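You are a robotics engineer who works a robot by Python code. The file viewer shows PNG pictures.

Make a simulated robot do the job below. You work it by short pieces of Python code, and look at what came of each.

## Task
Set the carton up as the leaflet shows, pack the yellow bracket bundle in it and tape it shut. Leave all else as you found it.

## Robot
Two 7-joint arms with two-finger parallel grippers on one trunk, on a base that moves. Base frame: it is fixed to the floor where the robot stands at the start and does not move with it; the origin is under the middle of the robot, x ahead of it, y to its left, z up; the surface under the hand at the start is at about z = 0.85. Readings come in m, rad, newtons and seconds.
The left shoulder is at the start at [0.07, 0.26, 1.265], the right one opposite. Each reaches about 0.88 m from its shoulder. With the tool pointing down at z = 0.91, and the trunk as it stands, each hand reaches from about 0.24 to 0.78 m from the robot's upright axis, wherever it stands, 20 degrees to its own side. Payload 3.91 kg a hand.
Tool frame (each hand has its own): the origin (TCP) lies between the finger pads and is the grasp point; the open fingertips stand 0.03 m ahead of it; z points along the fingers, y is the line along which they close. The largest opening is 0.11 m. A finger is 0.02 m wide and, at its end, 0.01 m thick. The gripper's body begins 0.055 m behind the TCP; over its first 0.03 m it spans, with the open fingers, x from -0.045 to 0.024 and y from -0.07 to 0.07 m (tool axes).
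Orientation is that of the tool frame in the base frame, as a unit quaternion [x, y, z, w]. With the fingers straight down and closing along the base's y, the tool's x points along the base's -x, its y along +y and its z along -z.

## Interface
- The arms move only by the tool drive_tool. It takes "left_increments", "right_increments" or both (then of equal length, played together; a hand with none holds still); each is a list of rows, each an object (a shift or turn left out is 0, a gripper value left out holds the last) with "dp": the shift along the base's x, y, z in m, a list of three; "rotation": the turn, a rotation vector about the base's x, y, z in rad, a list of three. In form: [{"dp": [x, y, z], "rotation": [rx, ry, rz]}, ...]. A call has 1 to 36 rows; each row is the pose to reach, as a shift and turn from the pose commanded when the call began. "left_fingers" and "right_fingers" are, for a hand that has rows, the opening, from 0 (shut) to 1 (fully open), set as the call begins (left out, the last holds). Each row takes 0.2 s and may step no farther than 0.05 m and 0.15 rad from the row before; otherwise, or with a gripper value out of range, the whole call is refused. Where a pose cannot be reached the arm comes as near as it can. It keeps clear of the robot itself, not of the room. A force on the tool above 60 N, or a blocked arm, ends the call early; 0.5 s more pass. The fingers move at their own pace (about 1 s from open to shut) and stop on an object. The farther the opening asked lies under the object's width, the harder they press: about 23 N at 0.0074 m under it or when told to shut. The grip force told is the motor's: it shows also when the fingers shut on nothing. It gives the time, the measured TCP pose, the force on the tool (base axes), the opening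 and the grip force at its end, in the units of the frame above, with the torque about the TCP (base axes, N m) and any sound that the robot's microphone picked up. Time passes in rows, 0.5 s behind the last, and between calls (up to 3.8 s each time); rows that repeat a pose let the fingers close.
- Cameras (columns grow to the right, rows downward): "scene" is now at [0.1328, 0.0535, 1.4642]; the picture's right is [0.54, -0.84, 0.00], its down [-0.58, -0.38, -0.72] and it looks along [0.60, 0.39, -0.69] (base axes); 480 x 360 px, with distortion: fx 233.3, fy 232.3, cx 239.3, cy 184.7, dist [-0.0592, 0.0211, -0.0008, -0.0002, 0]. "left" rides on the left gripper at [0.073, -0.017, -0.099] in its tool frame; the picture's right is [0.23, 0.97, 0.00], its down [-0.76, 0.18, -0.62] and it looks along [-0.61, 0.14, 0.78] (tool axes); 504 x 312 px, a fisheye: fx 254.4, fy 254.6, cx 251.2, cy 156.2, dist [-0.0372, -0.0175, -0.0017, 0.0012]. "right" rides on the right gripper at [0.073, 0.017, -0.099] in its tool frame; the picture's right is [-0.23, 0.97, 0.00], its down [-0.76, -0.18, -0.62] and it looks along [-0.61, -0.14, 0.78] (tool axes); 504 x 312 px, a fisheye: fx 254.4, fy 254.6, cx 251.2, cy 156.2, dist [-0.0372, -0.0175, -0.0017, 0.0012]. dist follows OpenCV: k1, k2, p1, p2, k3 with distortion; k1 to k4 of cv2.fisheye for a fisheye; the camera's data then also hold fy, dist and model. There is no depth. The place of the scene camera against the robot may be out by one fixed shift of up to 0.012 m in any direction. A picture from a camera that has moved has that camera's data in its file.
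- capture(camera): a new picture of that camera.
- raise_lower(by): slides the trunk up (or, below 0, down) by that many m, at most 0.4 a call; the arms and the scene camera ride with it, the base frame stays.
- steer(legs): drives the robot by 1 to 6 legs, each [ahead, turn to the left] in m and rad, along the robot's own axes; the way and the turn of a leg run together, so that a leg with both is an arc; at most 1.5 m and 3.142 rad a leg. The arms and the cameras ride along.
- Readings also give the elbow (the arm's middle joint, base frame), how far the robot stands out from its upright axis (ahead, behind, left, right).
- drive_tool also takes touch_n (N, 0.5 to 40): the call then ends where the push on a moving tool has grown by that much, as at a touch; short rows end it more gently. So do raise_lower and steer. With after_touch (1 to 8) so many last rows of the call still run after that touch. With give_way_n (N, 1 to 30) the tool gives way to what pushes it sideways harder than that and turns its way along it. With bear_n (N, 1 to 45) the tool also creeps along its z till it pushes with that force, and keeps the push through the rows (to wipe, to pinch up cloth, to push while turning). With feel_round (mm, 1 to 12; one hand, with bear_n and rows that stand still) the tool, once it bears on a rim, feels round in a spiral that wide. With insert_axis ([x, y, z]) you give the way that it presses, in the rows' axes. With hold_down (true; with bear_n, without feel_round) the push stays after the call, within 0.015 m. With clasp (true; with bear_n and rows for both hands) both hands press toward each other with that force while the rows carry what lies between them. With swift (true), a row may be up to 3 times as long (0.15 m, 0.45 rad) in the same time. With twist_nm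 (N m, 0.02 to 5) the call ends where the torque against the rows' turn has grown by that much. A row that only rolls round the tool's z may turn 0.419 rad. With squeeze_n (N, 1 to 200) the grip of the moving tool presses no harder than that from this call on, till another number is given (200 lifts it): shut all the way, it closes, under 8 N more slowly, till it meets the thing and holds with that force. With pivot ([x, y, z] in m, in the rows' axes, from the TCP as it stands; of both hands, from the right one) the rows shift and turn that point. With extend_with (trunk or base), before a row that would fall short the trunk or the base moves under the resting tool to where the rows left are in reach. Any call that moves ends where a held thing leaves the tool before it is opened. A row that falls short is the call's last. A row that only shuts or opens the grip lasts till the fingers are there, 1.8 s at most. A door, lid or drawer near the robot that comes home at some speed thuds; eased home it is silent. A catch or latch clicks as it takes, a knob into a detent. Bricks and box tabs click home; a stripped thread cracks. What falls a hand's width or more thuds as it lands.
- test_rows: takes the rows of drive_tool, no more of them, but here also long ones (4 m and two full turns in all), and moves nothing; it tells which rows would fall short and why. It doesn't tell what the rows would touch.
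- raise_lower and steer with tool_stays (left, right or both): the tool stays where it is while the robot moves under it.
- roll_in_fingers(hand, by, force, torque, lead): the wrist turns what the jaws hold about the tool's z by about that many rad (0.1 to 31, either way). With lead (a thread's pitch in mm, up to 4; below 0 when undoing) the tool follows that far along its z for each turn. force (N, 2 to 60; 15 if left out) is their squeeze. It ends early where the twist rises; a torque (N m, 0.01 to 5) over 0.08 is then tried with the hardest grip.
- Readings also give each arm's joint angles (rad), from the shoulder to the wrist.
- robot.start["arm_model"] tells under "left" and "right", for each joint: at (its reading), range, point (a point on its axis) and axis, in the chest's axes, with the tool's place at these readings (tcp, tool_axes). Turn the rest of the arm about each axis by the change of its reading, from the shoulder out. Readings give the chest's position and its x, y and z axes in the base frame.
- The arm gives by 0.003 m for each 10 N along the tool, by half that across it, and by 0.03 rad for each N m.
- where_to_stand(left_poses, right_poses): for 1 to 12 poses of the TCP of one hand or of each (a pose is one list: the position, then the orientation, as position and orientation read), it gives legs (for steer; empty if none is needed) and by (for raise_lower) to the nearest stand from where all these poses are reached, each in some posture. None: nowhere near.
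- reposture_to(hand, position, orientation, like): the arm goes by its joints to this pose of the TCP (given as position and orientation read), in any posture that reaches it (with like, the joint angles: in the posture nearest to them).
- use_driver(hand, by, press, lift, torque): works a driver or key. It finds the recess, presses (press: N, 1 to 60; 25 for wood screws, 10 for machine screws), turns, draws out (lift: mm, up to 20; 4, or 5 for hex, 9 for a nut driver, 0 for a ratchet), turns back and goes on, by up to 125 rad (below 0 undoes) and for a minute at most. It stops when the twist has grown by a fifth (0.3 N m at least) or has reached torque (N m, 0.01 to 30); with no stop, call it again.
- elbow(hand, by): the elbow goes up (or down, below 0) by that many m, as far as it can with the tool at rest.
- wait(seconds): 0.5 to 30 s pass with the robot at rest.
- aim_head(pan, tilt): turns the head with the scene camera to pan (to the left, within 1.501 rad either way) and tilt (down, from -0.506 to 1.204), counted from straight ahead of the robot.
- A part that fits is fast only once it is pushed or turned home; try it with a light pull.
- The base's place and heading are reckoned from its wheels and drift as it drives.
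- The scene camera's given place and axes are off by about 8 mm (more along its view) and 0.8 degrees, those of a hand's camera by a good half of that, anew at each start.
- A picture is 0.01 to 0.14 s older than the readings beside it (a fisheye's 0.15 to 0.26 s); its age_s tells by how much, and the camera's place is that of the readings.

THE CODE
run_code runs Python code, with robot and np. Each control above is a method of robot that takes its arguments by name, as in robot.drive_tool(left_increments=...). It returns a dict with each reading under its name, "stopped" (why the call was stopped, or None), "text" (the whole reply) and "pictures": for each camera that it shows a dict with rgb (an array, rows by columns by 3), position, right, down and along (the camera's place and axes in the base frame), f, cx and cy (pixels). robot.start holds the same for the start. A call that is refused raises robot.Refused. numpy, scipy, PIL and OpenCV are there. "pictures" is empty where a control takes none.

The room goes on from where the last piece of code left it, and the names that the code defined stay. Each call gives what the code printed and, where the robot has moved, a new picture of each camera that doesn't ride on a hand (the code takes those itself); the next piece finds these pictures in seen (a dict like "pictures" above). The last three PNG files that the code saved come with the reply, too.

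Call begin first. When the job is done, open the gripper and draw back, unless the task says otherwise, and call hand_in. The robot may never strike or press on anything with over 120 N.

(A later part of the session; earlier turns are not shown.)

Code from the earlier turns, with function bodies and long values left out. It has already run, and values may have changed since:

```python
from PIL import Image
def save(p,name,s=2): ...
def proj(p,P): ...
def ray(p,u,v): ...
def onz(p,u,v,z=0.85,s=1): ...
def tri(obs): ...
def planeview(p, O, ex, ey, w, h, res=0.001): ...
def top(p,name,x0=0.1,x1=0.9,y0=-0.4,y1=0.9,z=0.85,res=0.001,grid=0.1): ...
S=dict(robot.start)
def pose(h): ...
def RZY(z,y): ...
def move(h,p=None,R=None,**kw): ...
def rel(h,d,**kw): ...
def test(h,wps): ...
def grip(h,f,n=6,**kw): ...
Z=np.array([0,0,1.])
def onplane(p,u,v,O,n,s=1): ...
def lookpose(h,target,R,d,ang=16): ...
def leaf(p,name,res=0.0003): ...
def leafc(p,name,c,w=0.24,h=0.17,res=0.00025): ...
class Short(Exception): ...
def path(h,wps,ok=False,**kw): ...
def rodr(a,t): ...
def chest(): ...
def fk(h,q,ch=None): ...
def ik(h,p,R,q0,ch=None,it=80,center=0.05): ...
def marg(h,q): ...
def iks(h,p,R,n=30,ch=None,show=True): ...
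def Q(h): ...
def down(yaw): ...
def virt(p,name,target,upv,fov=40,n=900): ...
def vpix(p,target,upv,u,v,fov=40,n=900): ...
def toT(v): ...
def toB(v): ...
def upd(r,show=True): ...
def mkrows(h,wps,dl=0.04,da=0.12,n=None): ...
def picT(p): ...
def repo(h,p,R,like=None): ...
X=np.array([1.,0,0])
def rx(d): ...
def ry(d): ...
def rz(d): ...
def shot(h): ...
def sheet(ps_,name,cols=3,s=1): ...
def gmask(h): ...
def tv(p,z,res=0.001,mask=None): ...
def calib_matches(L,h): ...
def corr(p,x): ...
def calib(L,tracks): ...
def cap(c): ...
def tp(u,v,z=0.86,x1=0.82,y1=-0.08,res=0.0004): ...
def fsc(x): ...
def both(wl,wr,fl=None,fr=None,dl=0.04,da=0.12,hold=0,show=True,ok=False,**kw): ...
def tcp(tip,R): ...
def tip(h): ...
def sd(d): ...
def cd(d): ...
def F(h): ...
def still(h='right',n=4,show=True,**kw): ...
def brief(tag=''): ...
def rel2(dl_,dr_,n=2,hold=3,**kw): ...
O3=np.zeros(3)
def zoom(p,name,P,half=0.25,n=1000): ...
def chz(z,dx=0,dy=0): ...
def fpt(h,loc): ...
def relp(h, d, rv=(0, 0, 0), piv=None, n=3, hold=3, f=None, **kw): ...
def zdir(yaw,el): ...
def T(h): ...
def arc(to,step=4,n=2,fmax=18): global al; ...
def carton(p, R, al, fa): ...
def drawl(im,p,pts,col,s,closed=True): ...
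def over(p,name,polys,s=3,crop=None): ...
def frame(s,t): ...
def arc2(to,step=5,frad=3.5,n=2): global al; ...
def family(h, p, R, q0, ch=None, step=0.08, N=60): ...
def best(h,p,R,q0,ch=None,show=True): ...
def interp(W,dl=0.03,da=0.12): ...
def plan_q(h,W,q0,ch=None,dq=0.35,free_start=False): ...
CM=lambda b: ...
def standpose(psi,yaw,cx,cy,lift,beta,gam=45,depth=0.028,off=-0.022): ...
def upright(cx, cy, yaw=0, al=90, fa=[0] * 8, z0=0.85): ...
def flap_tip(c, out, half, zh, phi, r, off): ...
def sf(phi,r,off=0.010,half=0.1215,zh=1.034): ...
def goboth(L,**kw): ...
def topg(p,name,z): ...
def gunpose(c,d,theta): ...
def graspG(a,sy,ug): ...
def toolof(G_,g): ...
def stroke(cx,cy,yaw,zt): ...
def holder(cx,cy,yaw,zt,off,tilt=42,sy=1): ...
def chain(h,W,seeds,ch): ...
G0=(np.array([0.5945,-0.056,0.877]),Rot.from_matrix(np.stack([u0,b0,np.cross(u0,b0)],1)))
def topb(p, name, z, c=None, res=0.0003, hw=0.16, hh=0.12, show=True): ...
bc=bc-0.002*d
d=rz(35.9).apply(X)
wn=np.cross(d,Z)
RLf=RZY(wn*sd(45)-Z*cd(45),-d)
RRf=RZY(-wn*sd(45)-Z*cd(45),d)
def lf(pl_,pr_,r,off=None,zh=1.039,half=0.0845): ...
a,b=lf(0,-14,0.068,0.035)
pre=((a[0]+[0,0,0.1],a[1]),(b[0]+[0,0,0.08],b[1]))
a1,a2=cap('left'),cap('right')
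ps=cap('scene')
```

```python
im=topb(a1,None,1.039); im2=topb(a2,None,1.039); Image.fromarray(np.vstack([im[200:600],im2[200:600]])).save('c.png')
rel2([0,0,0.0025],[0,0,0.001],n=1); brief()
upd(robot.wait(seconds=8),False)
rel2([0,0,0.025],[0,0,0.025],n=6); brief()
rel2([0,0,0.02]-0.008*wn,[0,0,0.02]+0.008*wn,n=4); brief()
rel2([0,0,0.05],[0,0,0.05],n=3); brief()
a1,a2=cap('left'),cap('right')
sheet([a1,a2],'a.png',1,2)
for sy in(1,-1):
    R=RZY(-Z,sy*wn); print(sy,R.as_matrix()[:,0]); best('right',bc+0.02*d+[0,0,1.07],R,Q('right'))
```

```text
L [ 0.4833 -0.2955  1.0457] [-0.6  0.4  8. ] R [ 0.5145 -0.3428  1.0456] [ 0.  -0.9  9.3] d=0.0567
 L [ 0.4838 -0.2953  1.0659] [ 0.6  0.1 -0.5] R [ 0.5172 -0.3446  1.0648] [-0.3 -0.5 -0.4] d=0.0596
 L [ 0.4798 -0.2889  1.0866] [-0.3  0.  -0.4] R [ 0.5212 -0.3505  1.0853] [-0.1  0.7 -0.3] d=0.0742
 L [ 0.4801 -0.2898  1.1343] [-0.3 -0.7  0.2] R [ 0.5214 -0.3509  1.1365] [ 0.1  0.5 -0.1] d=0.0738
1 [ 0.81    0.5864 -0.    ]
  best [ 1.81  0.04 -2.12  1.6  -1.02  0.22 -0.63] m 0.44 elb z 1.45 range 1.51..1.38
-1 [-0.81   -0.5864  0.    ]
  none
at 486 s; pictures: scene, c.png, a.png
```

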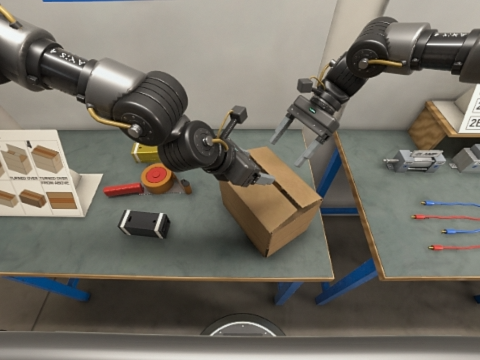

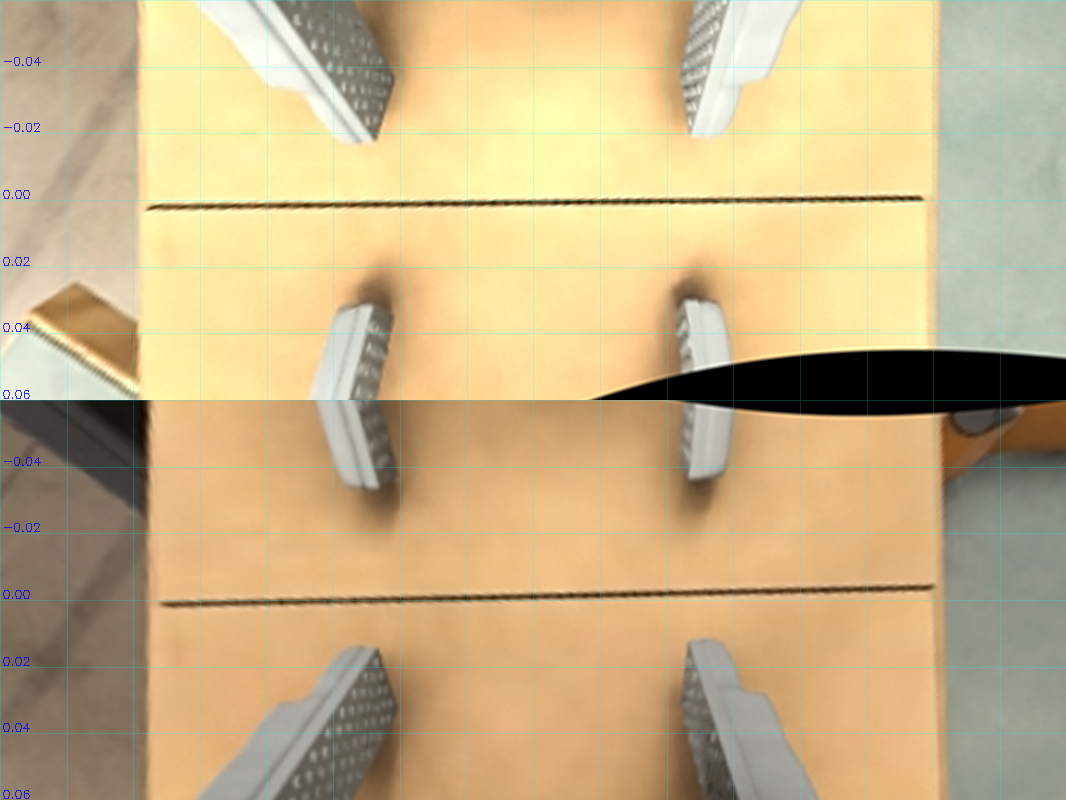

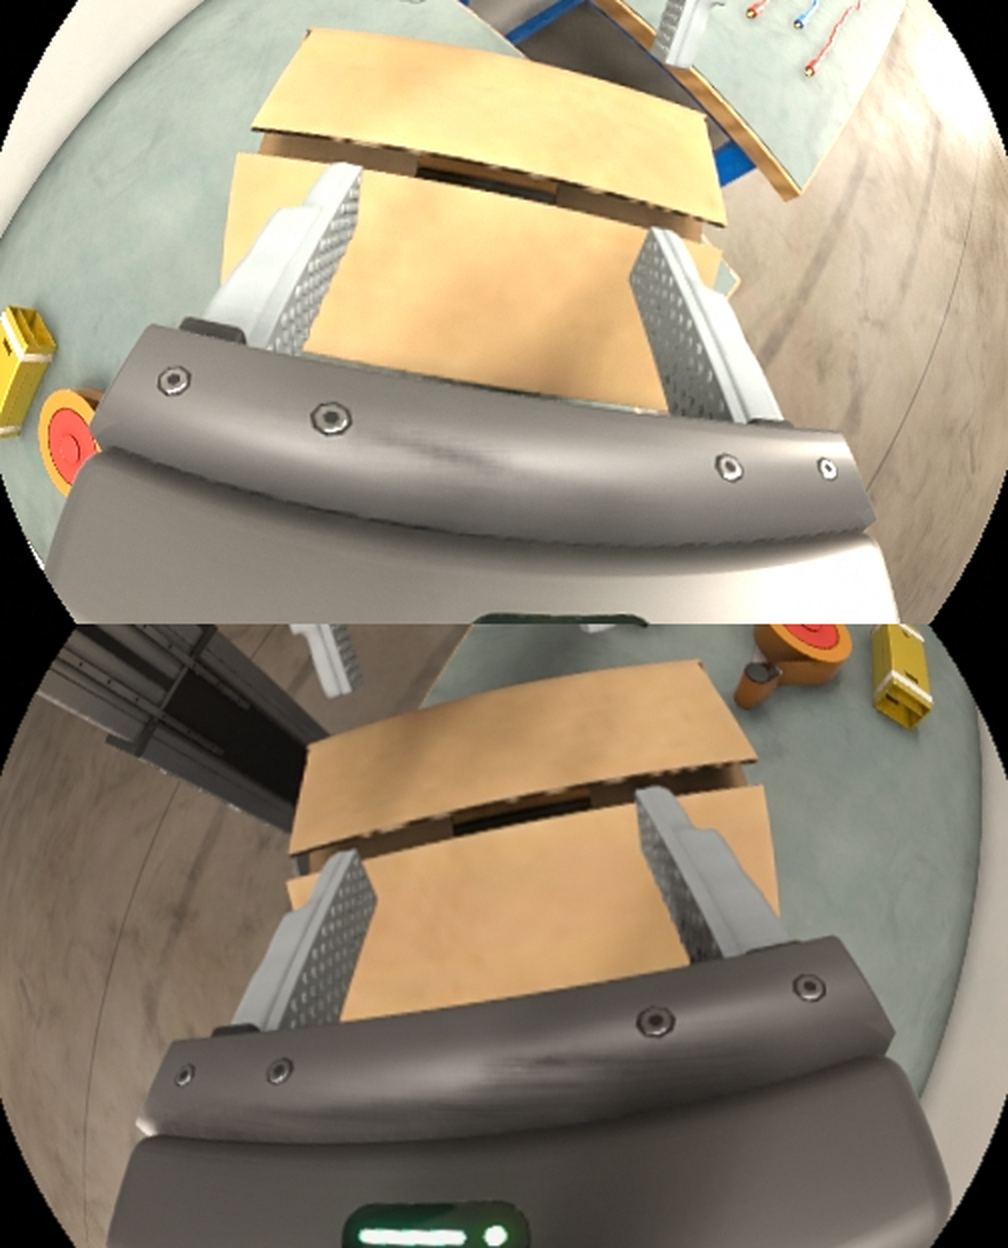

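```python
both([([0.46,-0.1,1.2],None)],[([0.56,-0.45,1.2],None)],show=False)
print(S['chest position'])
def graspG(a,sy,ug,dep=0.016):
    R=RZY([-sd(a),0,cd(a)],[0,sy,0]); return tcp(np.array([ug,0.035,0.0])+R.apply([0,0,1])*dep/cd(a),R),R
gg=graspG(-27,-1,0.2)
pg,Rg=toolof(G0,gg)
for zt in(1.38,1.42):
    print(zt); q=np.array([0.69,0.14,-0.45,0.72,0.77,-1.51,1.23])
    for dz in(0,0.05,0.1,0.16):
        q2=best('left',pg+[0,0,dz],Rg,q,chz(zt)); q=q if q2 is None else q2
```

```text
[-0.0046 -0.2641  1.3743]
1.38
  best [ 0.72  0.14 -0.48  0.73  0.98 -1.56  1.03] m 0.45 elb z 1.11 range 1.16..1.28
  best [ 0.78  0.23 -0.73  0.84  1.23 -1.82  0.87] m 0.19 elb z 1.13 range 1.14..1.15
  (jump)  best [ 1.56  0.29 -2.38  1.02 -1.25  0.13 -2.19] m 0.19 elb z 1.36 range 1.37..1.33
  best [ 1.71  0.32 -2.4   1.15 -1.29  0.18 -2.15] m 0.16 elb z 1.41 range 1.42..1.39
1.42
  best [ 0.68  0.15 -0.42  0.68  0.61 -1.46  1.37] m 0.55 elb z 1.15 range 1.23..1.23
  best [ 0.73  0.15 -0.52  0.75  1.05 -1.59  0.98] m 0.41 elb z 1.16 range 1.32..1.20
  best [ 0.63  0.3  -0.37  1.17  0.03 -1.86  1.84] m 0.14 elb z 1.14 range 1.18..1.19
  (jump)  best [ 1.6   0.31 -2.36  1.06 -1.28  0.12 -2.19] m 0.18 elb z 1.41 range 1.42..1.39
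at 488 s; pictures: scene
```

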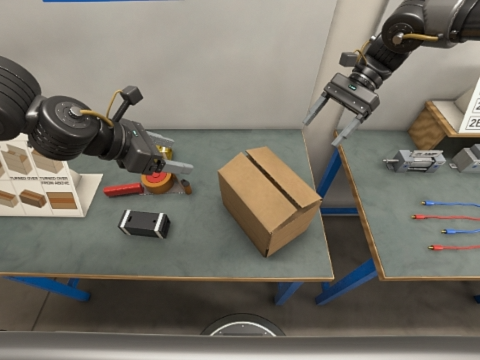

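```python
def Gshift(G_,dv): return G_[0]+np.array(dv),G_[1]
def toolW(Gs): return [toolof(G_,gg) for G_ in Gs]
Gmid=gunpose([0.5,-0.2,1.15],d,50)
pm,Rm_=toolof(Gmid,gg); print(pm,Rm_.apply([0,0,1]))
for zt in(1.38,1.42):
  for lift,sh in((0.05,[0,0,0]),(0.07,[0,-0.02,0])):
    W=interp([(pg,Rg),(pg+[0,0,lift]+sh,Rg),(pm,Rm_)],0.02,0.1)
    for q0 in([0.69,0.14,-0.45,0.72,0.77,-1.51,1.23],[1.34,0.29,-2.03,0.72,-1.36,-0.13,-2.43]):
        sol=plan_q('left',W,np.array(q0),chz(zt),free_start=True)
        if sol: print(zt,lift,'ok %.2f'%min(marg('left',q) for k,q in sol),len(sol),len(W),np.round(sol[0][1],2),np.round(sol[-1][1],2))
```

```text
[ 0.5962 -0.1171  1.3019] [ 0.8042 -0.5178  0.2918]
1.38 0.05 ok 0.17 27 27 [ 0.63  0.27 -0.4   0.98  0.03 -1.68  1.88] [ 1.03  0.79 -1.45  2.07  0.67 -0.41  1.8 ]
dead end at 17 of 27
1.38 0.07 ok 0.10 28 28 [ 0.63  0.27 -0.4   0.98  0.03 -1.68  1.88] [ 1.08  0.79 -1.53  2.07  0.72 -0.41  1.82]
dead end at 19 of 28
1.42 0.05 ok 0.28 27 27 [ 0.65  0.23 -0.43  0.8   0.09 -1.54  1.86] [ 1.    0.77 -1.55  2.01  0.78 -0.33  1.78]
dead end at 0 of 27
1.42 0.07 ok 0.21 28 28 [ 0.66  0.24 -0.43  0.8   0.01 -1.54  1.92] [ 1.05  0.77 -1.62  2.01  0.82 -0.33  1.79]
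dead end at 0 of 28
at 488 s; pictures: none, as the robot has not moved
```

```python
upd(robot.raise_lower(by=1.42-S['chest position'][2]),False); print(S['chest position'])
W=interp([(pg,Rg),(pg+[0,0,0.06],Rg),(pm,Rm_)],0.02,0.1)
sol=plan_q('left',W,np.array([0.69,0.14,-0.45,0.72,0.77,-1.51,1.23]),free_start=True); solq={k:q for k,q in sol}
for k in range(0,len(W),2): print(k,W[k][0],np.round(solq[k],2),np.round(fk('left',solq[k])[2][3],2))
repo('left',*W[10],like=solq[10])
test('left',[W[k] for k in(8,6,4,3,0)])
```

```text
[-0.004  -0.2635  1.4202]
0 [0.5905 0.1416 0.8877] [ 0.65  0.24 -0.43  0.81  0.02 -1.54  1.92] [0.31 0.08 1.14]
2 [0.5905 0.1416 0.9277] [ 0.63  0.27 -0.43  0.98  0.13 -1.68  1.8 ] [0.3  0.09 1.14]
4 [0.5907 0.1304 0.9631] [ 0.58  0.31 -0.47  1.2   0.26 -1.76  1.7 ] [0.29 0.1  1.13]
6 [0.5912 0.1079 0.9939] [ 0.52  0.36 -0.5   1.45  0.26 -1.73  1.71] [0.26 0.12 1.12]
8 [0.5917 0.0854 1.0247] [ 0.48  0.41 -0.58  1.64  0.36 -1.68  1.65] [0.25 0.14 1.12]
10 [0.5922 0.0629 1.0555] [ 0.46  0.47 -0.65  1.79  0.44 -1.59  1.62] [0.24 0.15 1.12]
12 [0.5927 0.0404 1.0863] [ 0.45  0.52 -0.7   1.91  0.44 -1.48  1.64] [0.23 0.17 1.12]
14 [0.5932 0.0179 1.1171] [ 0.47  0.59 -0.78  2.01  0.4  -1.35  1.73] [0.23 0.19 1.14]
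16 [ 0.5937 -0.0046  1.1479] [ 0.52  0.66 -0.92  2.07  0.5  -1.21  1.72] [0.23 0.21 1.16]
18 [ 0.5942 -0.0271  1.1787] [ 0.58  0.71 -1.05  2.1   0.58 -1.04  1.7 ] [0.24 0.23 1.17]
20 [ 0.5947 -0.0496  1.2095] [ 0.68  0.76 -1.2   2.12  0.66 -0.87  1.71] [0.25 0.24 1.2 ]
22 [ 0.5952 -0.0721  1.2403] [ 0.77  0.78 -1.3   2.1   0.69 -0.69  1.72] [0.27 0.24 1.22]
24 [ 0.5957 -0.0946  1.2711] [ 0.9   0.78 -1.46  2.07  0.75 -0.51  1.75] [0.29 0.25 1.24]
26 [ 0.5962 -0.1171  1.3019] [ 1.04  0.77 -1.62  2.01  0.82 -0.33  1.79] [0.31 0.24 1.27]
t=493.9 stop=None
 l p=[0.5931 0.0631 1.055 ] F=[-0.4 -0.5  0.2] T=[0.01 0.01 0.  ] op=0.0832 gf=0.1
 r p=[ 0.5587 -0.4475  1.2453] F=[ 0.1 -0.3 -0.8] T=[-0.02 -0.    0.04] op=0.0825 gf=0.0
[ 0.473  0.466 -0.681  1.784  0.52  -1.599  1.56 ]
every row is in reach
at 494 s; pictures: scene
```

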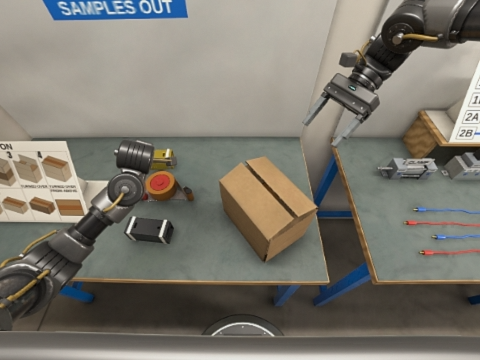

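```python
path('left',[W[k] for k in(8,6,4,3)],f=0.45,dl=0.02,da=0.08,hold=3); print(Q('left'))
def gunpolys(G_):
    P=lambda u,b,w: G_[0]+G_[1].apply([u,b,w]); an=np.linspace(0,2*np.pi,17)[:-1]; o=[]
    for w in(-0.025,0.025):
        o.append([P(0.012*np.cos(a),0.012*np.sin(a),w) for a in an]); o.append([P(0.1069+0.055*np.cos(a),0.0618+0.055*np.sin(a),w) for a in an])
    o.append([P(0.0132,0.0256,-0.025),P(0.0132,0.0256,0.025)])
    for w in(-0.014,0.014): o.append([P(0.164,0.025,w),P(0.294,0.025,w),P(0.294,0.045,w),P(0.164,0.045,w)])
    return o
pl=cap('left'); over(pl,'a.png',gunpolys(G0),2)
```

```text
t=496.9 stop=None
 l p=[0.589  0.1403 0.9496] F=[-0.7 -0.6  0.3] T=[-0.    0.04  0.01] op=0.0500 gf=0.1
 r p=[ 0.5581 -0.4479  1.2452] F=[ 0.   0.3 -0.1] T=[-0.01 -0.02  0.03] op=0.0825 gf=0.0
[ 0.642  0.276 -0.52   1.026  0.464 -1.744  1.532]
at 497 s; pictures: scene, a.png
```

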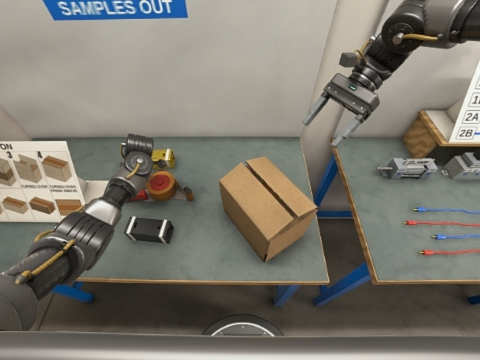

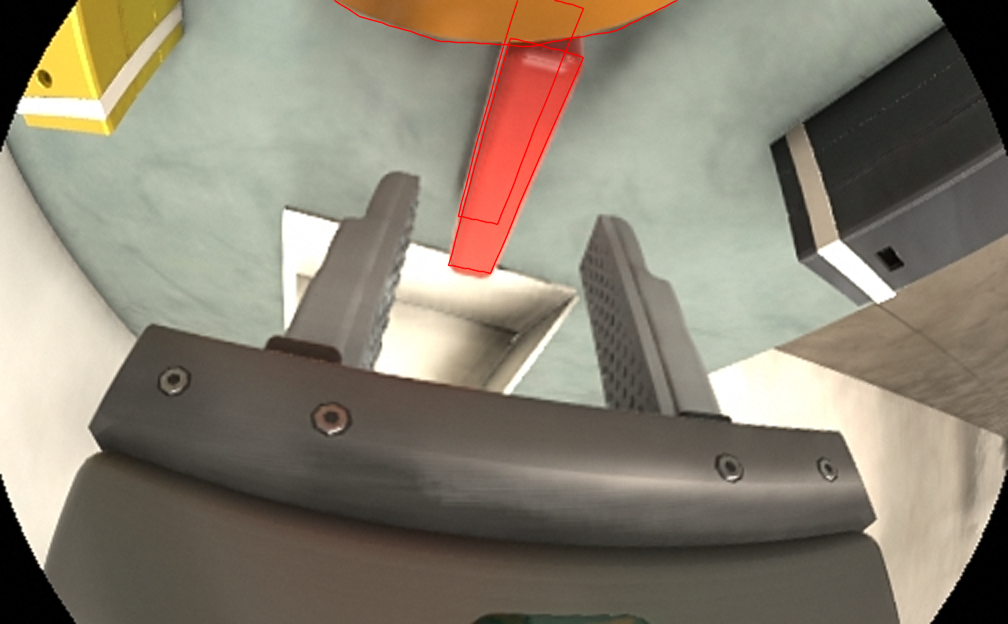

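```python
r=move('left',pg,Rg,dl=0.006,touch_n=4); print(pg,Q('left'))
grip('left',0,n=6); a1=cap('left'); Pgrasp=pose('left')
gg=(G0[1].inv().apply(Pgrasp[0]-G0[0]),G0[1].inv()*Pgrasp[1])
def gun_now():
    p,R=pose('left'); Rg_=R*gg[1].inv(); return p-Rg_.apply(gg[0]),Rg_
rel2([0,0,0.015],O3,n=4,hold=5); brief(T('left')); a2=cap('left')
sheet([over(a1,None,gunpolys(G0),2),over(a2,None,gunpolys(gun_now()),2)],'a.png',1)
```

```text
t=499.7 stop=None
 l p=[0.5919 0.1432 0.8865] F=[-0.1  0.4 -0.9] T=[-0.04  0.01  0.  ] op=0.0500 gf=0.1
 r p=[ 0.559  -0.4473  1.2451] F=[ 0.7 -1.  -0.1] T=[ 0.01 -0.03  0.  ] op=0.0825 gf=0.0
[0.5905 0.1416 0.8877] [ 0.665  0.192 -0.433  0.744  0.354 -1.506  1.607]
t=501.4 stop=None
 l p=[0.5906 0.1424 0.887 ] F=[-0.2  0.6  0.5] T=[ 0.06 -0.06 -0.06] op=0.0218 gf=22.7
 r p=[ 0.5578 -0.4485  1.2454] F=[-0.  -0.1  0.3] T=[ 0.02  0.   -0.02] op=0.0825 gf=0.1
[0.28 0.15 0.01] L [0.5883 0.1571 0.8756] [-0.2  0.5 -4.2] R [ 0.5463 -0.4321  1.2233] [-0.7  0.4  0.4] d=0.6854
at 504 s; pictures: scene, a.png
```

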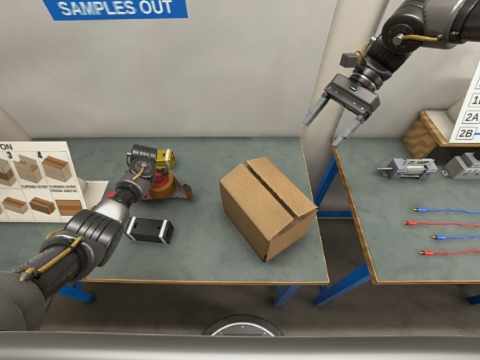

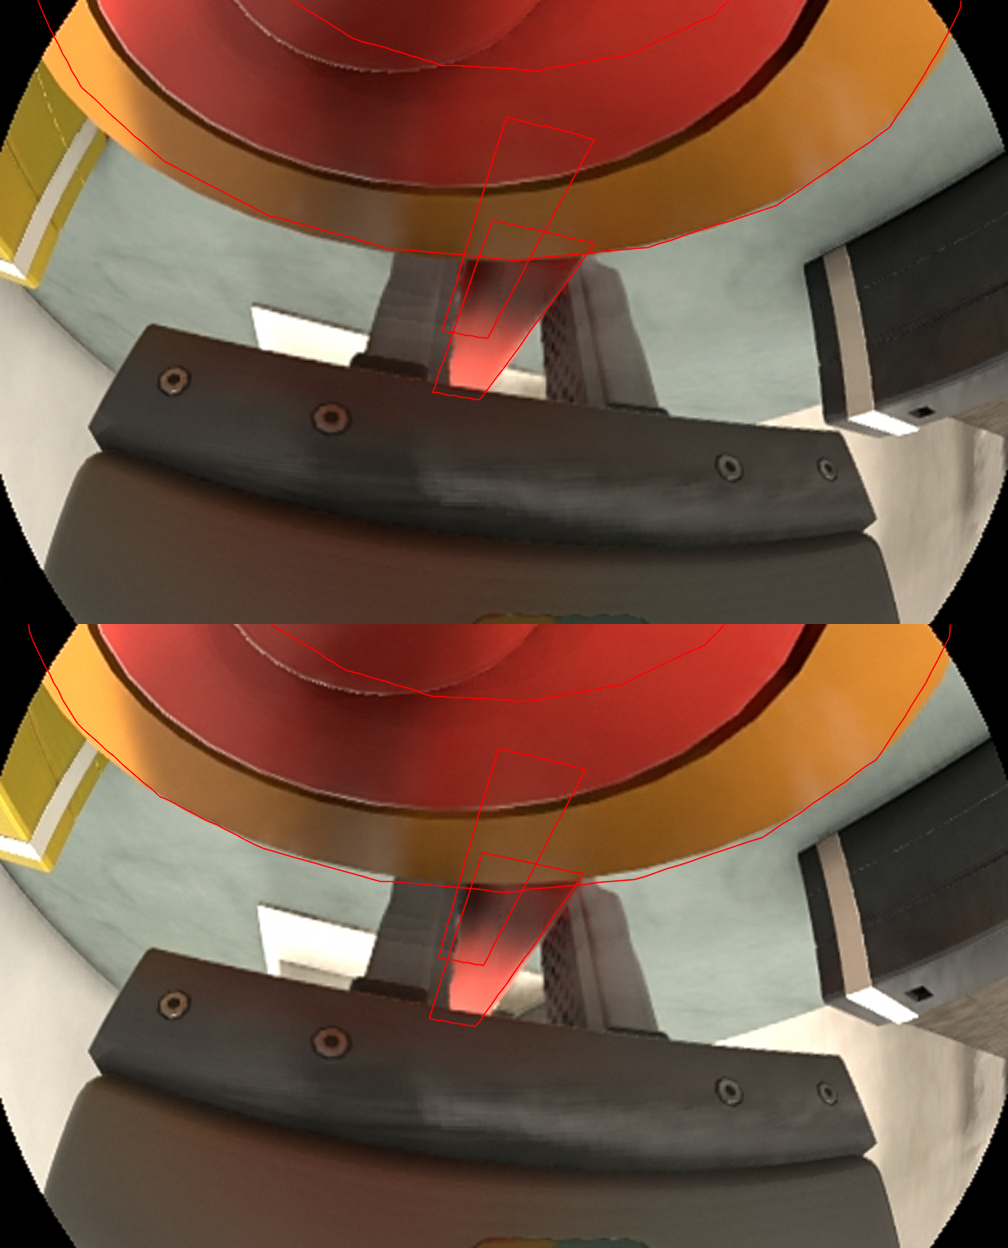

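```python
ref_gun=a1
test('left',[W[3]]+W[6::4])
path('left',W[2:],dl=0.03,da=0.12,hold=3); print(Q('left'))
a2=cap('left')
ps=cap('scene'); over(ps,'b.png',gunpolys(gun_now()),4,(120,20,380,260))
sheet([ref_gun,a2],'a.png',2,1.5)
```

```text
every row is in reach
t=509.6 stop=None
 l p=[ 0.5966 -0.118   1.301 ] F=[-0.1 -0.4 -3.6] T=[ 0.22 -0.2   0.01] op=0.0218 gf=22.1
 r p=[ 0.5591 -0.4489  1.2454] F=[ 0.6 -0.1 -0.2] T=[-0.01 -0.02 -0.02] op=0.0825 gf=0.1
[ 0.592  0.646 -0.902  2.023  0.333 -0.262  1.646]
at 510 s; pictures: scene, b.png, a.png
```

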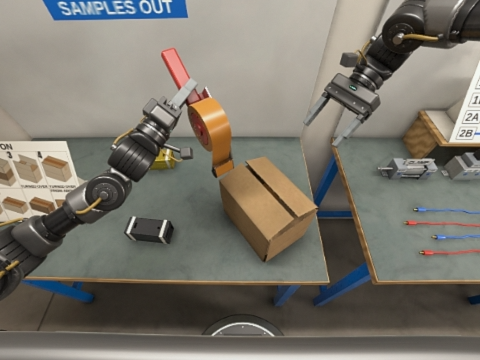

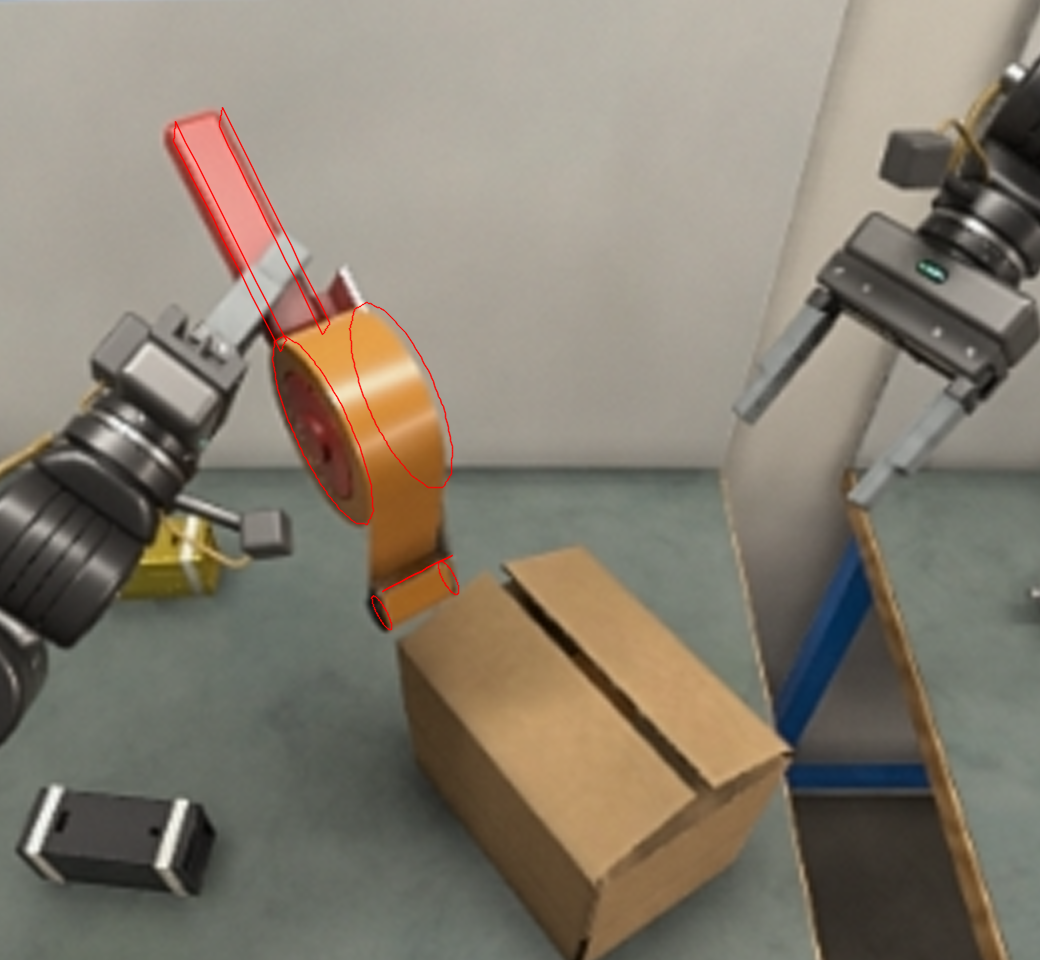

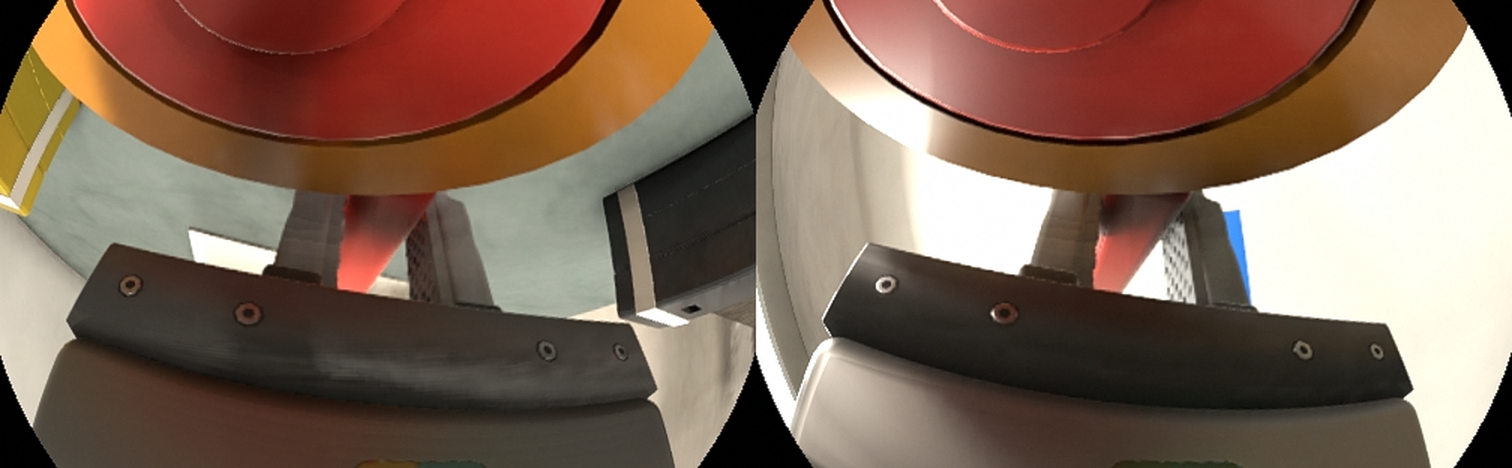

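```python
d=rz(36.8).apply(X); wn=np.cross(d,Z); bc=bc+0.002*d; ZT=1.039; HLEN=0.121
def gp(s,z,th,w=0.0):  # roller centre: s along the seam from the box centre, z above the top
    return gunpose(np.array([bc[0],bc[1],ZT+z])+s*d+w*wn,d,th)
def gW(L): return toolW([gp(*a) for a in L])
appr=[(-0.1,0.09,25,-0.06),(-0.172,0.04,3,-0.01),(-0.172,-0.055,-2)]
strk=[(-0.133,-0.055,-2),(-0.133,0.0,0),(-0.121,0.012,3),(0,0.012,25),(0.121,0.012,50),(0.133,-0.07,50),(0.15,-0.075,20)]
test('left',gW(appr+strk))
path('left',gW(appr),dl=0.03,da=0.1,hold=3); print(Q('left'),S['left_elbow'])
ps=cap('scene'); over(ps,'b.png',gunpolys(gun_now()),3)
```

```text
every row is in reach
t=514.1 stop=None
 l p=[ 0.3205 -0.4408  1.1779] F=[ 0.4 -0.3 -4. ] T=[ 0.07 -0.05  0.01] op=0.0218 gf=23.6
 r p=[ 0.5591 -0.4495  1.2453] F=[0.4 0.5 0.4] T=[0.   0.01 0.01] op=0.0825 gf=0.0
[ 0.19   0.049 -1.403  1.82   0.49   0.161  0.035] [ 0.1393 -0.0128  1.0454]
at 514 s; pictures: scene, b.png
```

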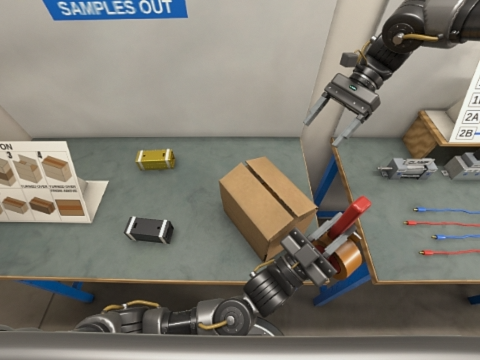

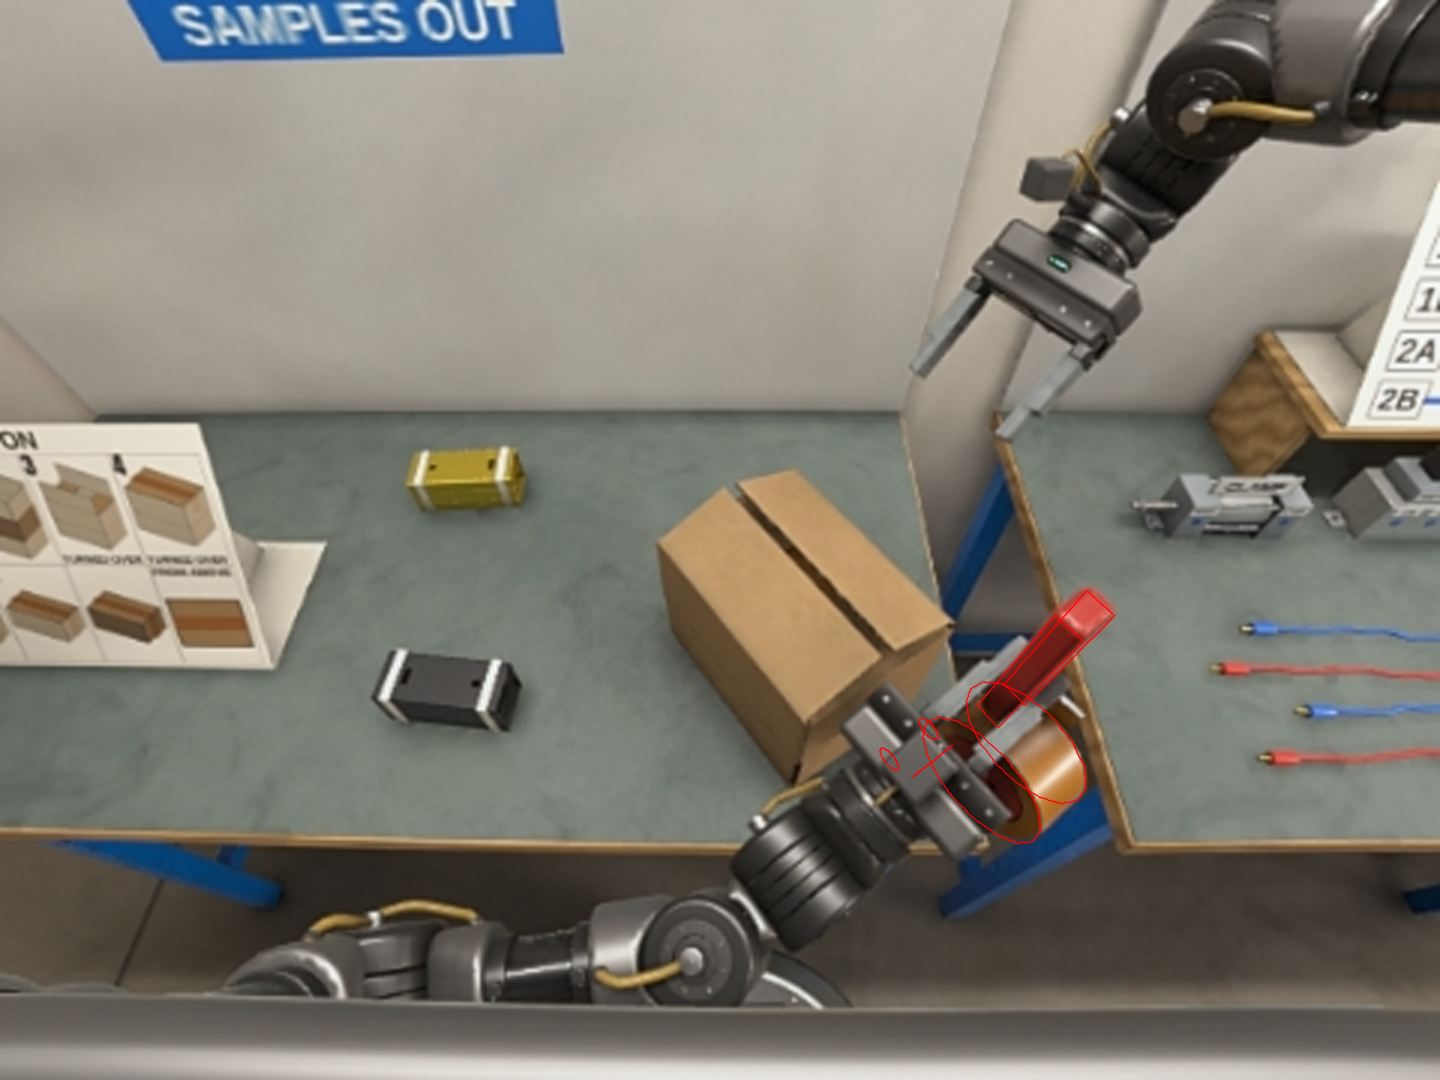

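```python
path('left',gW([(-0.165,0.03,-8)]),show=False,hold=2)
Rv=RZY(-Z*cd(15)-wn*sd(15),wn)   # camera on the far side, looking back along the seam
Pv=bc+[0,0,1.2]-0.03*d+0.03*wn
qv=best('right',Pv,Rv,[1.8,0.04,-2.1,1.6,-1,0.2,-0.6])
test('right',[(Pv,Rv)])
move('right',Pv,Rv,f=1,hold=3,show=False); print(Q('right'))
pr=cap('right'); Mo=upright(bc[0],bc[1],36.8-90,90,[70,88,70,88,0,0,0,0])
over(pr,'a.png',gunpolys(gun_now())+[Mo['AD-'],Mo['CB-']],3)
```

```text
best [ 1.95  0.33 -2.07  1.78 -0.93  0.45 -0.71] m 0.49 elb z 1.54 range 1.61..1.45
every row is in reach
[ 1.792  0.38  -1.789  1.745 -1.215  0.375 -0.791]
at 519 s; pictures: scene, a.png
```

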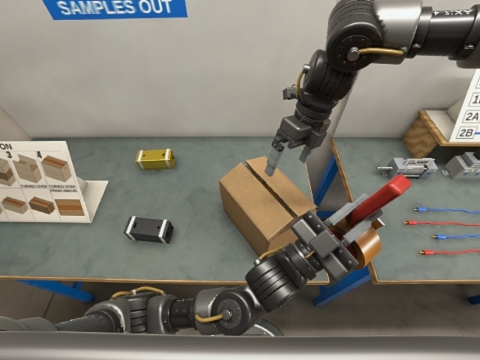

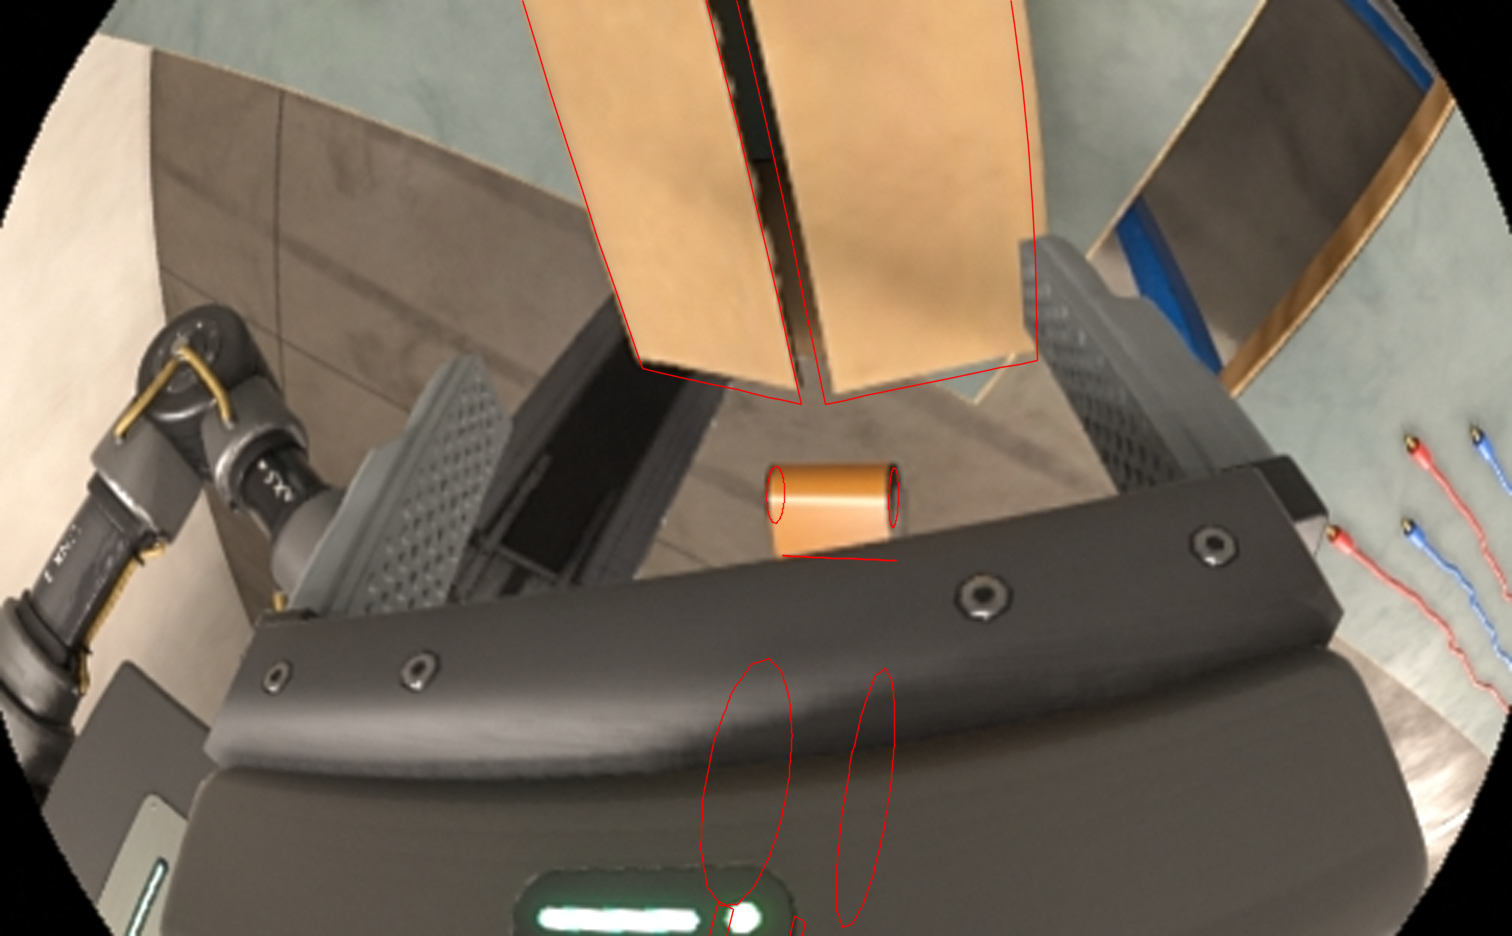

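```python
Rh=RZY(-Z,wn); Ph=np.array([bc[0],bc[1],0])+0.01*d
move('right',tcp(Ph+[0,0,1.085],Rh),Rh,f=0.3,show=False,hold=2)
move('right',tcp(Ph+[0,0,1.046],Rh),Rh,dl=0.004,show=False,hold=3); brief()
for i in range(8):
    if F('right')[2]>13: break
    rel2(O3,[0,0,-0.002],n=1); brief()
pr=cap('right'); save(pr,'a.png'); topb(pr,'b.png',1.039)
```

```text
L [ 0.3284 -0.4704  1.2708] [ 0.6 -0.7 -4.2] R [ 0.5087 -0.3136  1.0494] [ 0.8 -0.6  4.1] d=0.3258
 L [ 0.3284 -0.4705  1.2708] [ 0.2 -1.2 -3.4] R [ 0.5073 -0.3145  1.046 ] [ 1.4 -0.2  3.5] d=0.3269
 L [ 0.3284 -0.4704  1.2709] [-0.8  0.7 -4.8] R [ 0.5079 -0.3149  1.0455] [ 0.6 -0.5  4.4] d=0.3274
 L [ 0.3283 -0.4704  1.2709] [-0.3 -0.2 -4.1] R [ 0.5077 -0.3143  1.0428] [0.9 1.1 4.4] d=0.3295
 L [ 0.3289 -0.4718  1.2711] [-1.2  0.7 -4.2] R [ 0.5076 -0.3151  1.0407] [-2.1 -0.6  4.4] d=0.3310
 L [ 0.3288 -0.4719  1.2711] [-0.3 -0.3 -4. ] R [ 0.5072 -0.3152  1.039 ] [-1.2  0.5  4.9] d=0.3320
 L [ 0.3282 -0.4697  1.2719] [ 0.6  0.3 -3.3] R [ 0.507  -0.3146  1.0384] [-1.3  0.5  8.3] d=0.3325
 L [ 0.3268 -0.4717  1.271 ] [-0.7 -0.6 -4. ] R [ 0.507  -0.3146  1.0384] [-1.3 -0.3 14.5] d=0.3335
at 531 s; pictures: scene, a.png, b.png
```

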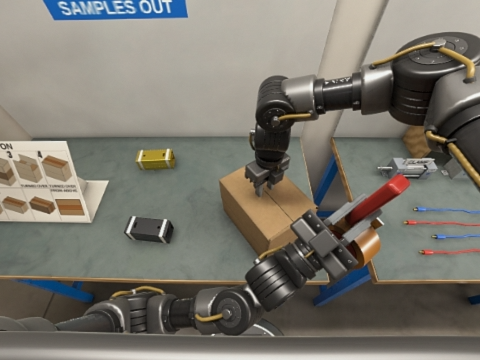

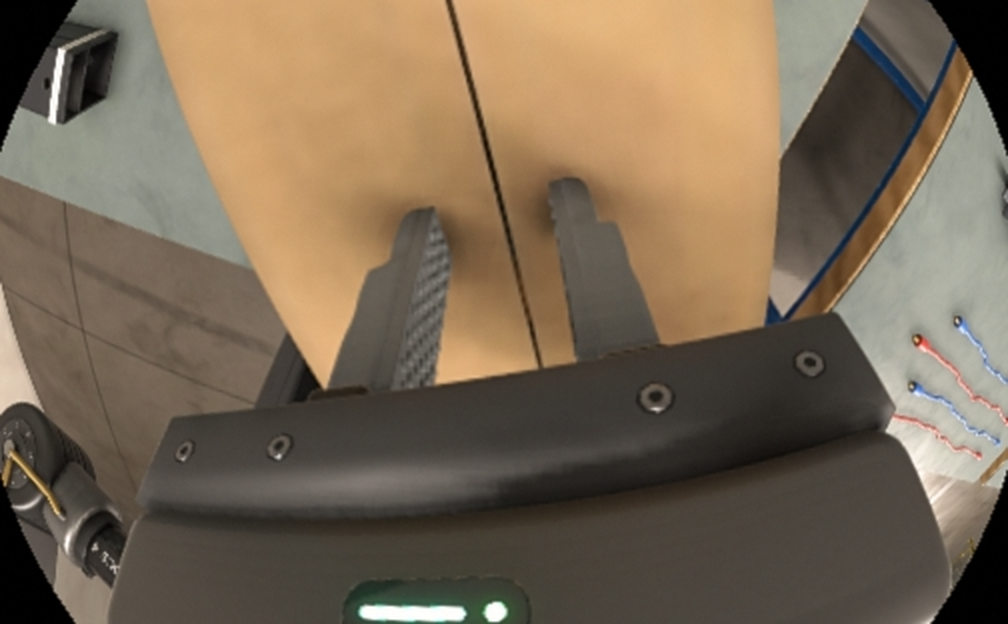

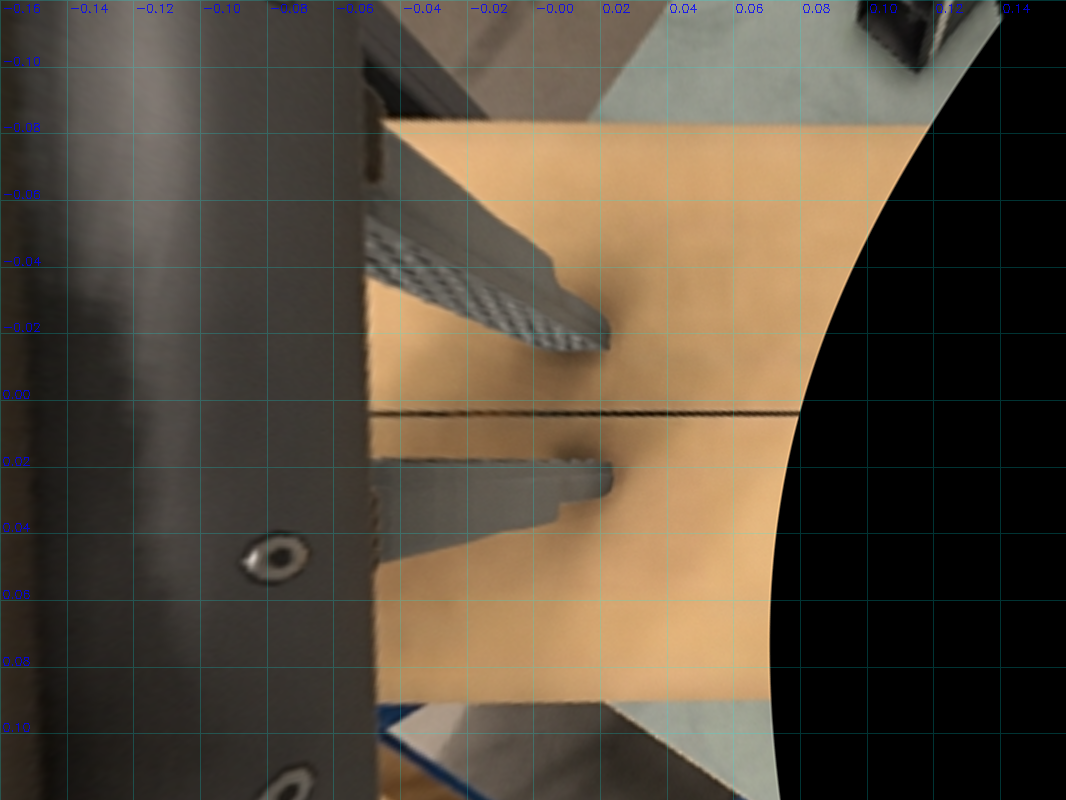

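```python
bc=bc+0.003*wn; ZT=1.0385
path('left',gW([(-0.16,0.0,-3),(-0.15,-0.056,-2)]),dl=0.015,show=False,hold=4)
gc=np.array([-0.15,-0.056,-2,0.0]); F0=np.array([0,0,-4.05]); LOG=[]
def gmeas():
    c,R=gun_now(); u=R.apply([1,0,0]); v=c-np.array([bc[0],bc[1],ZT]); return np.array([v@d,v[2],np.degrees(np.arctan2(u@d,u[2])),v@wn])
def gstep(L,dl=0.004,dth=3,hold=3,pr=True):
    global gc
    p0,R0=toolof(gp(*gc),gg); rows=[]; cur=gc.copy()
    for a in L:
        a=np.array(list(a)+([cur[3]] if len(a)==3 else []),float)
        k=max(1,int(np.ceil(max(np.hypot(a[0]-cur[0],a[1]-cur[1])/dl,abs(a[2]-cur[2])/dth))))
        for j in range(1,k+1):
            p,R=toolof(gp(*(cur+(a-cur)*j/k)),gg); rows.append({'dp':toB(p-p0).tolist(),'rotation':toB((R*R0.inv()).as_rotvec()).tolist()})
        cur=a
    r=upd(robot.drive_tool(left_increments=rows+[rows[-1]]*hold),False); gc=cur
    f=F('left')-F0; m=gmeas(); fr=F('right'); LOG.append((gc.copy(),m,f))
    if pr: print('cmd %.4f %.4f %.0f | meas %.4f %.4f %.1f w%.4f | Fd %.1f Fz %.1f Fw %.1f Tw %.2f op %.4f | R Fd %.1f Fz %.1f'%(*gc[:3],*m,f@d,f[2],f@wn,np.array(S['left_ft_torque'])@wn,S['left_opening'],fr@d,fr[2]))
    known=('time','left_','right_','trunk travel','robot x','stands out','chest','head pan','left joints allow','right joints allow')
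    for l in r['text'].split('\n'):
        if not l.startswith(known) and 'mean' not in l: print('  >',l)
    if r['stopped'] or 'out of reach' in r['text']: raise Short()
    return f
gstep([gc])
gstep([(-0.14,-0.056,-2)])
for i in range(14):
    f=gstep([(gc[0]+0.0015,-0.056,-2)])
    if f@d<-2.8: break
```

```text
cmd -0.1500 -0.0560 -2 | meas -0.1480 -0.0572 -2.1 w0.0011 | Fd -0.2 Fz -0.2 Fw -0.9 Tw 0.09 op 0.0218 | R Fd -1.3 Fz 14.1
cmd -0.1400 -0.0560 -2 | meas -0.1384 -0.0570 -2.1 w0.0010 | Fd 0.7 Fz -0.6 Fw -0.3 Tw 0.05 op 0.0218 | R Fd -0.9 Fz 14.1
cmd -0.1385 -0.0560 -2 | meas -0.1372 -0.0564 -2.1 w0.0002 | Fd -0.2 Fz 0.4 Fw 0.7 Tw 0.05 op 0.0218 | R Fd -2.1 Fz 14.4
cmd -0.1370 -0.0560 -2 | meas -0.1352 -0.0558 -2.1 w0.0025 | Fd 0.2 Fz -0.3 Fw -0.2 Tw 0.06 op 0.0218 | R Fd -1.3 Fz 13.4
cmd -0.1355 -0.0560 -2 | meas -0.1348 -0.0570 -1.9 w0.0012 | Fd -0.4 Fz -0.1 Fw -0.7 Tw -0.06 op 0.0218 | R Fd -0.9 Fz 14.7
cmd -0.1340 -0.0560 -2 | meas -0.1343 -0.0567 -1.6 w0.0017 | Fd -1.8 Fz 0.1 Fw -0.1 Tw -0.21 op 0.0218 | R Fd -1.4 Fz 14.3
cmd -0.1325 -0.0560 -2 | meas -0.1337 -0.0562 -1.3 w-0.0007 | Fd -1.4 Fz -1.0 Fw -0.9 Tw -0.45 op 0.0218 | R Fd 0.1 Fz 13.8
cmd -0.1310 -0.0560 -2 | meas -0.1326 -0.0564 -1.1 w0.0009 | Fd -2.9 Fz 0.2 Fw 1.0 Tw -0.55 op 0.0218 | R Fd -0.2 Fz 13.5
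at 541 s; pictures: scene
```

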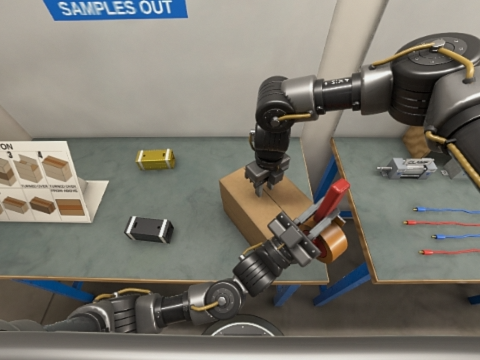

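```python
gstep([(-0.1295,-0.056,-2)],hold=6)
gstep([(-0.1295,-0.050,-2)],dl=0.002)
gstep([(-0.1295,-0.040,-2)],dl=0.002)
gstep([(-0.1295,-0.028,-2)],dl=0.002)
a2=cap('left'); sheet([ref_gun,a2],'a.png',2,1.5)
ps=cap('scene'); zoom(ps,'b.png',bc-0.1*d+[0,0,1.0],0.15)
```

```text
cmd -0.1295 -0.0560 -2 | meas -0.1327 -0.0564 -0.9 w0.0012 | Fd -4.0 Fz 0.1 Fw -1.1 Tw -0.63 op 0.0218 | R Fd 0.1 Fz 11.9
cmd -0.1295 -0.0500 -2 | meas -0.1322 -0.0510 -0.9 w0.0002 | Fd -3.9 Fz -1.4 Fw 0.4 Tw -0.63 op 0.0218 | R Fd 0.3 Fz 14.3
cmd -0.1295 -0.0400 -2 | meas -0.1324 -0.0410 -1.0 w0.0001 | Fd -3.3 Fz -0.4 Fw -0.2 Tw -0.65 op 0.0218 | R Fd -0.4 Fz 13.0
cmd -0.1295 -0.0280 -2 | meas -0.1331 -0.0298 -0.9 w0.0002 | Fd -3.8 Fz -0.4 Fw -0.3 Tw -0.60 op 0.0218 | R Fd 0.2 Fz 13.9
  > heard: rip
at 547 s; pictures: scene, a.png, b.png
```

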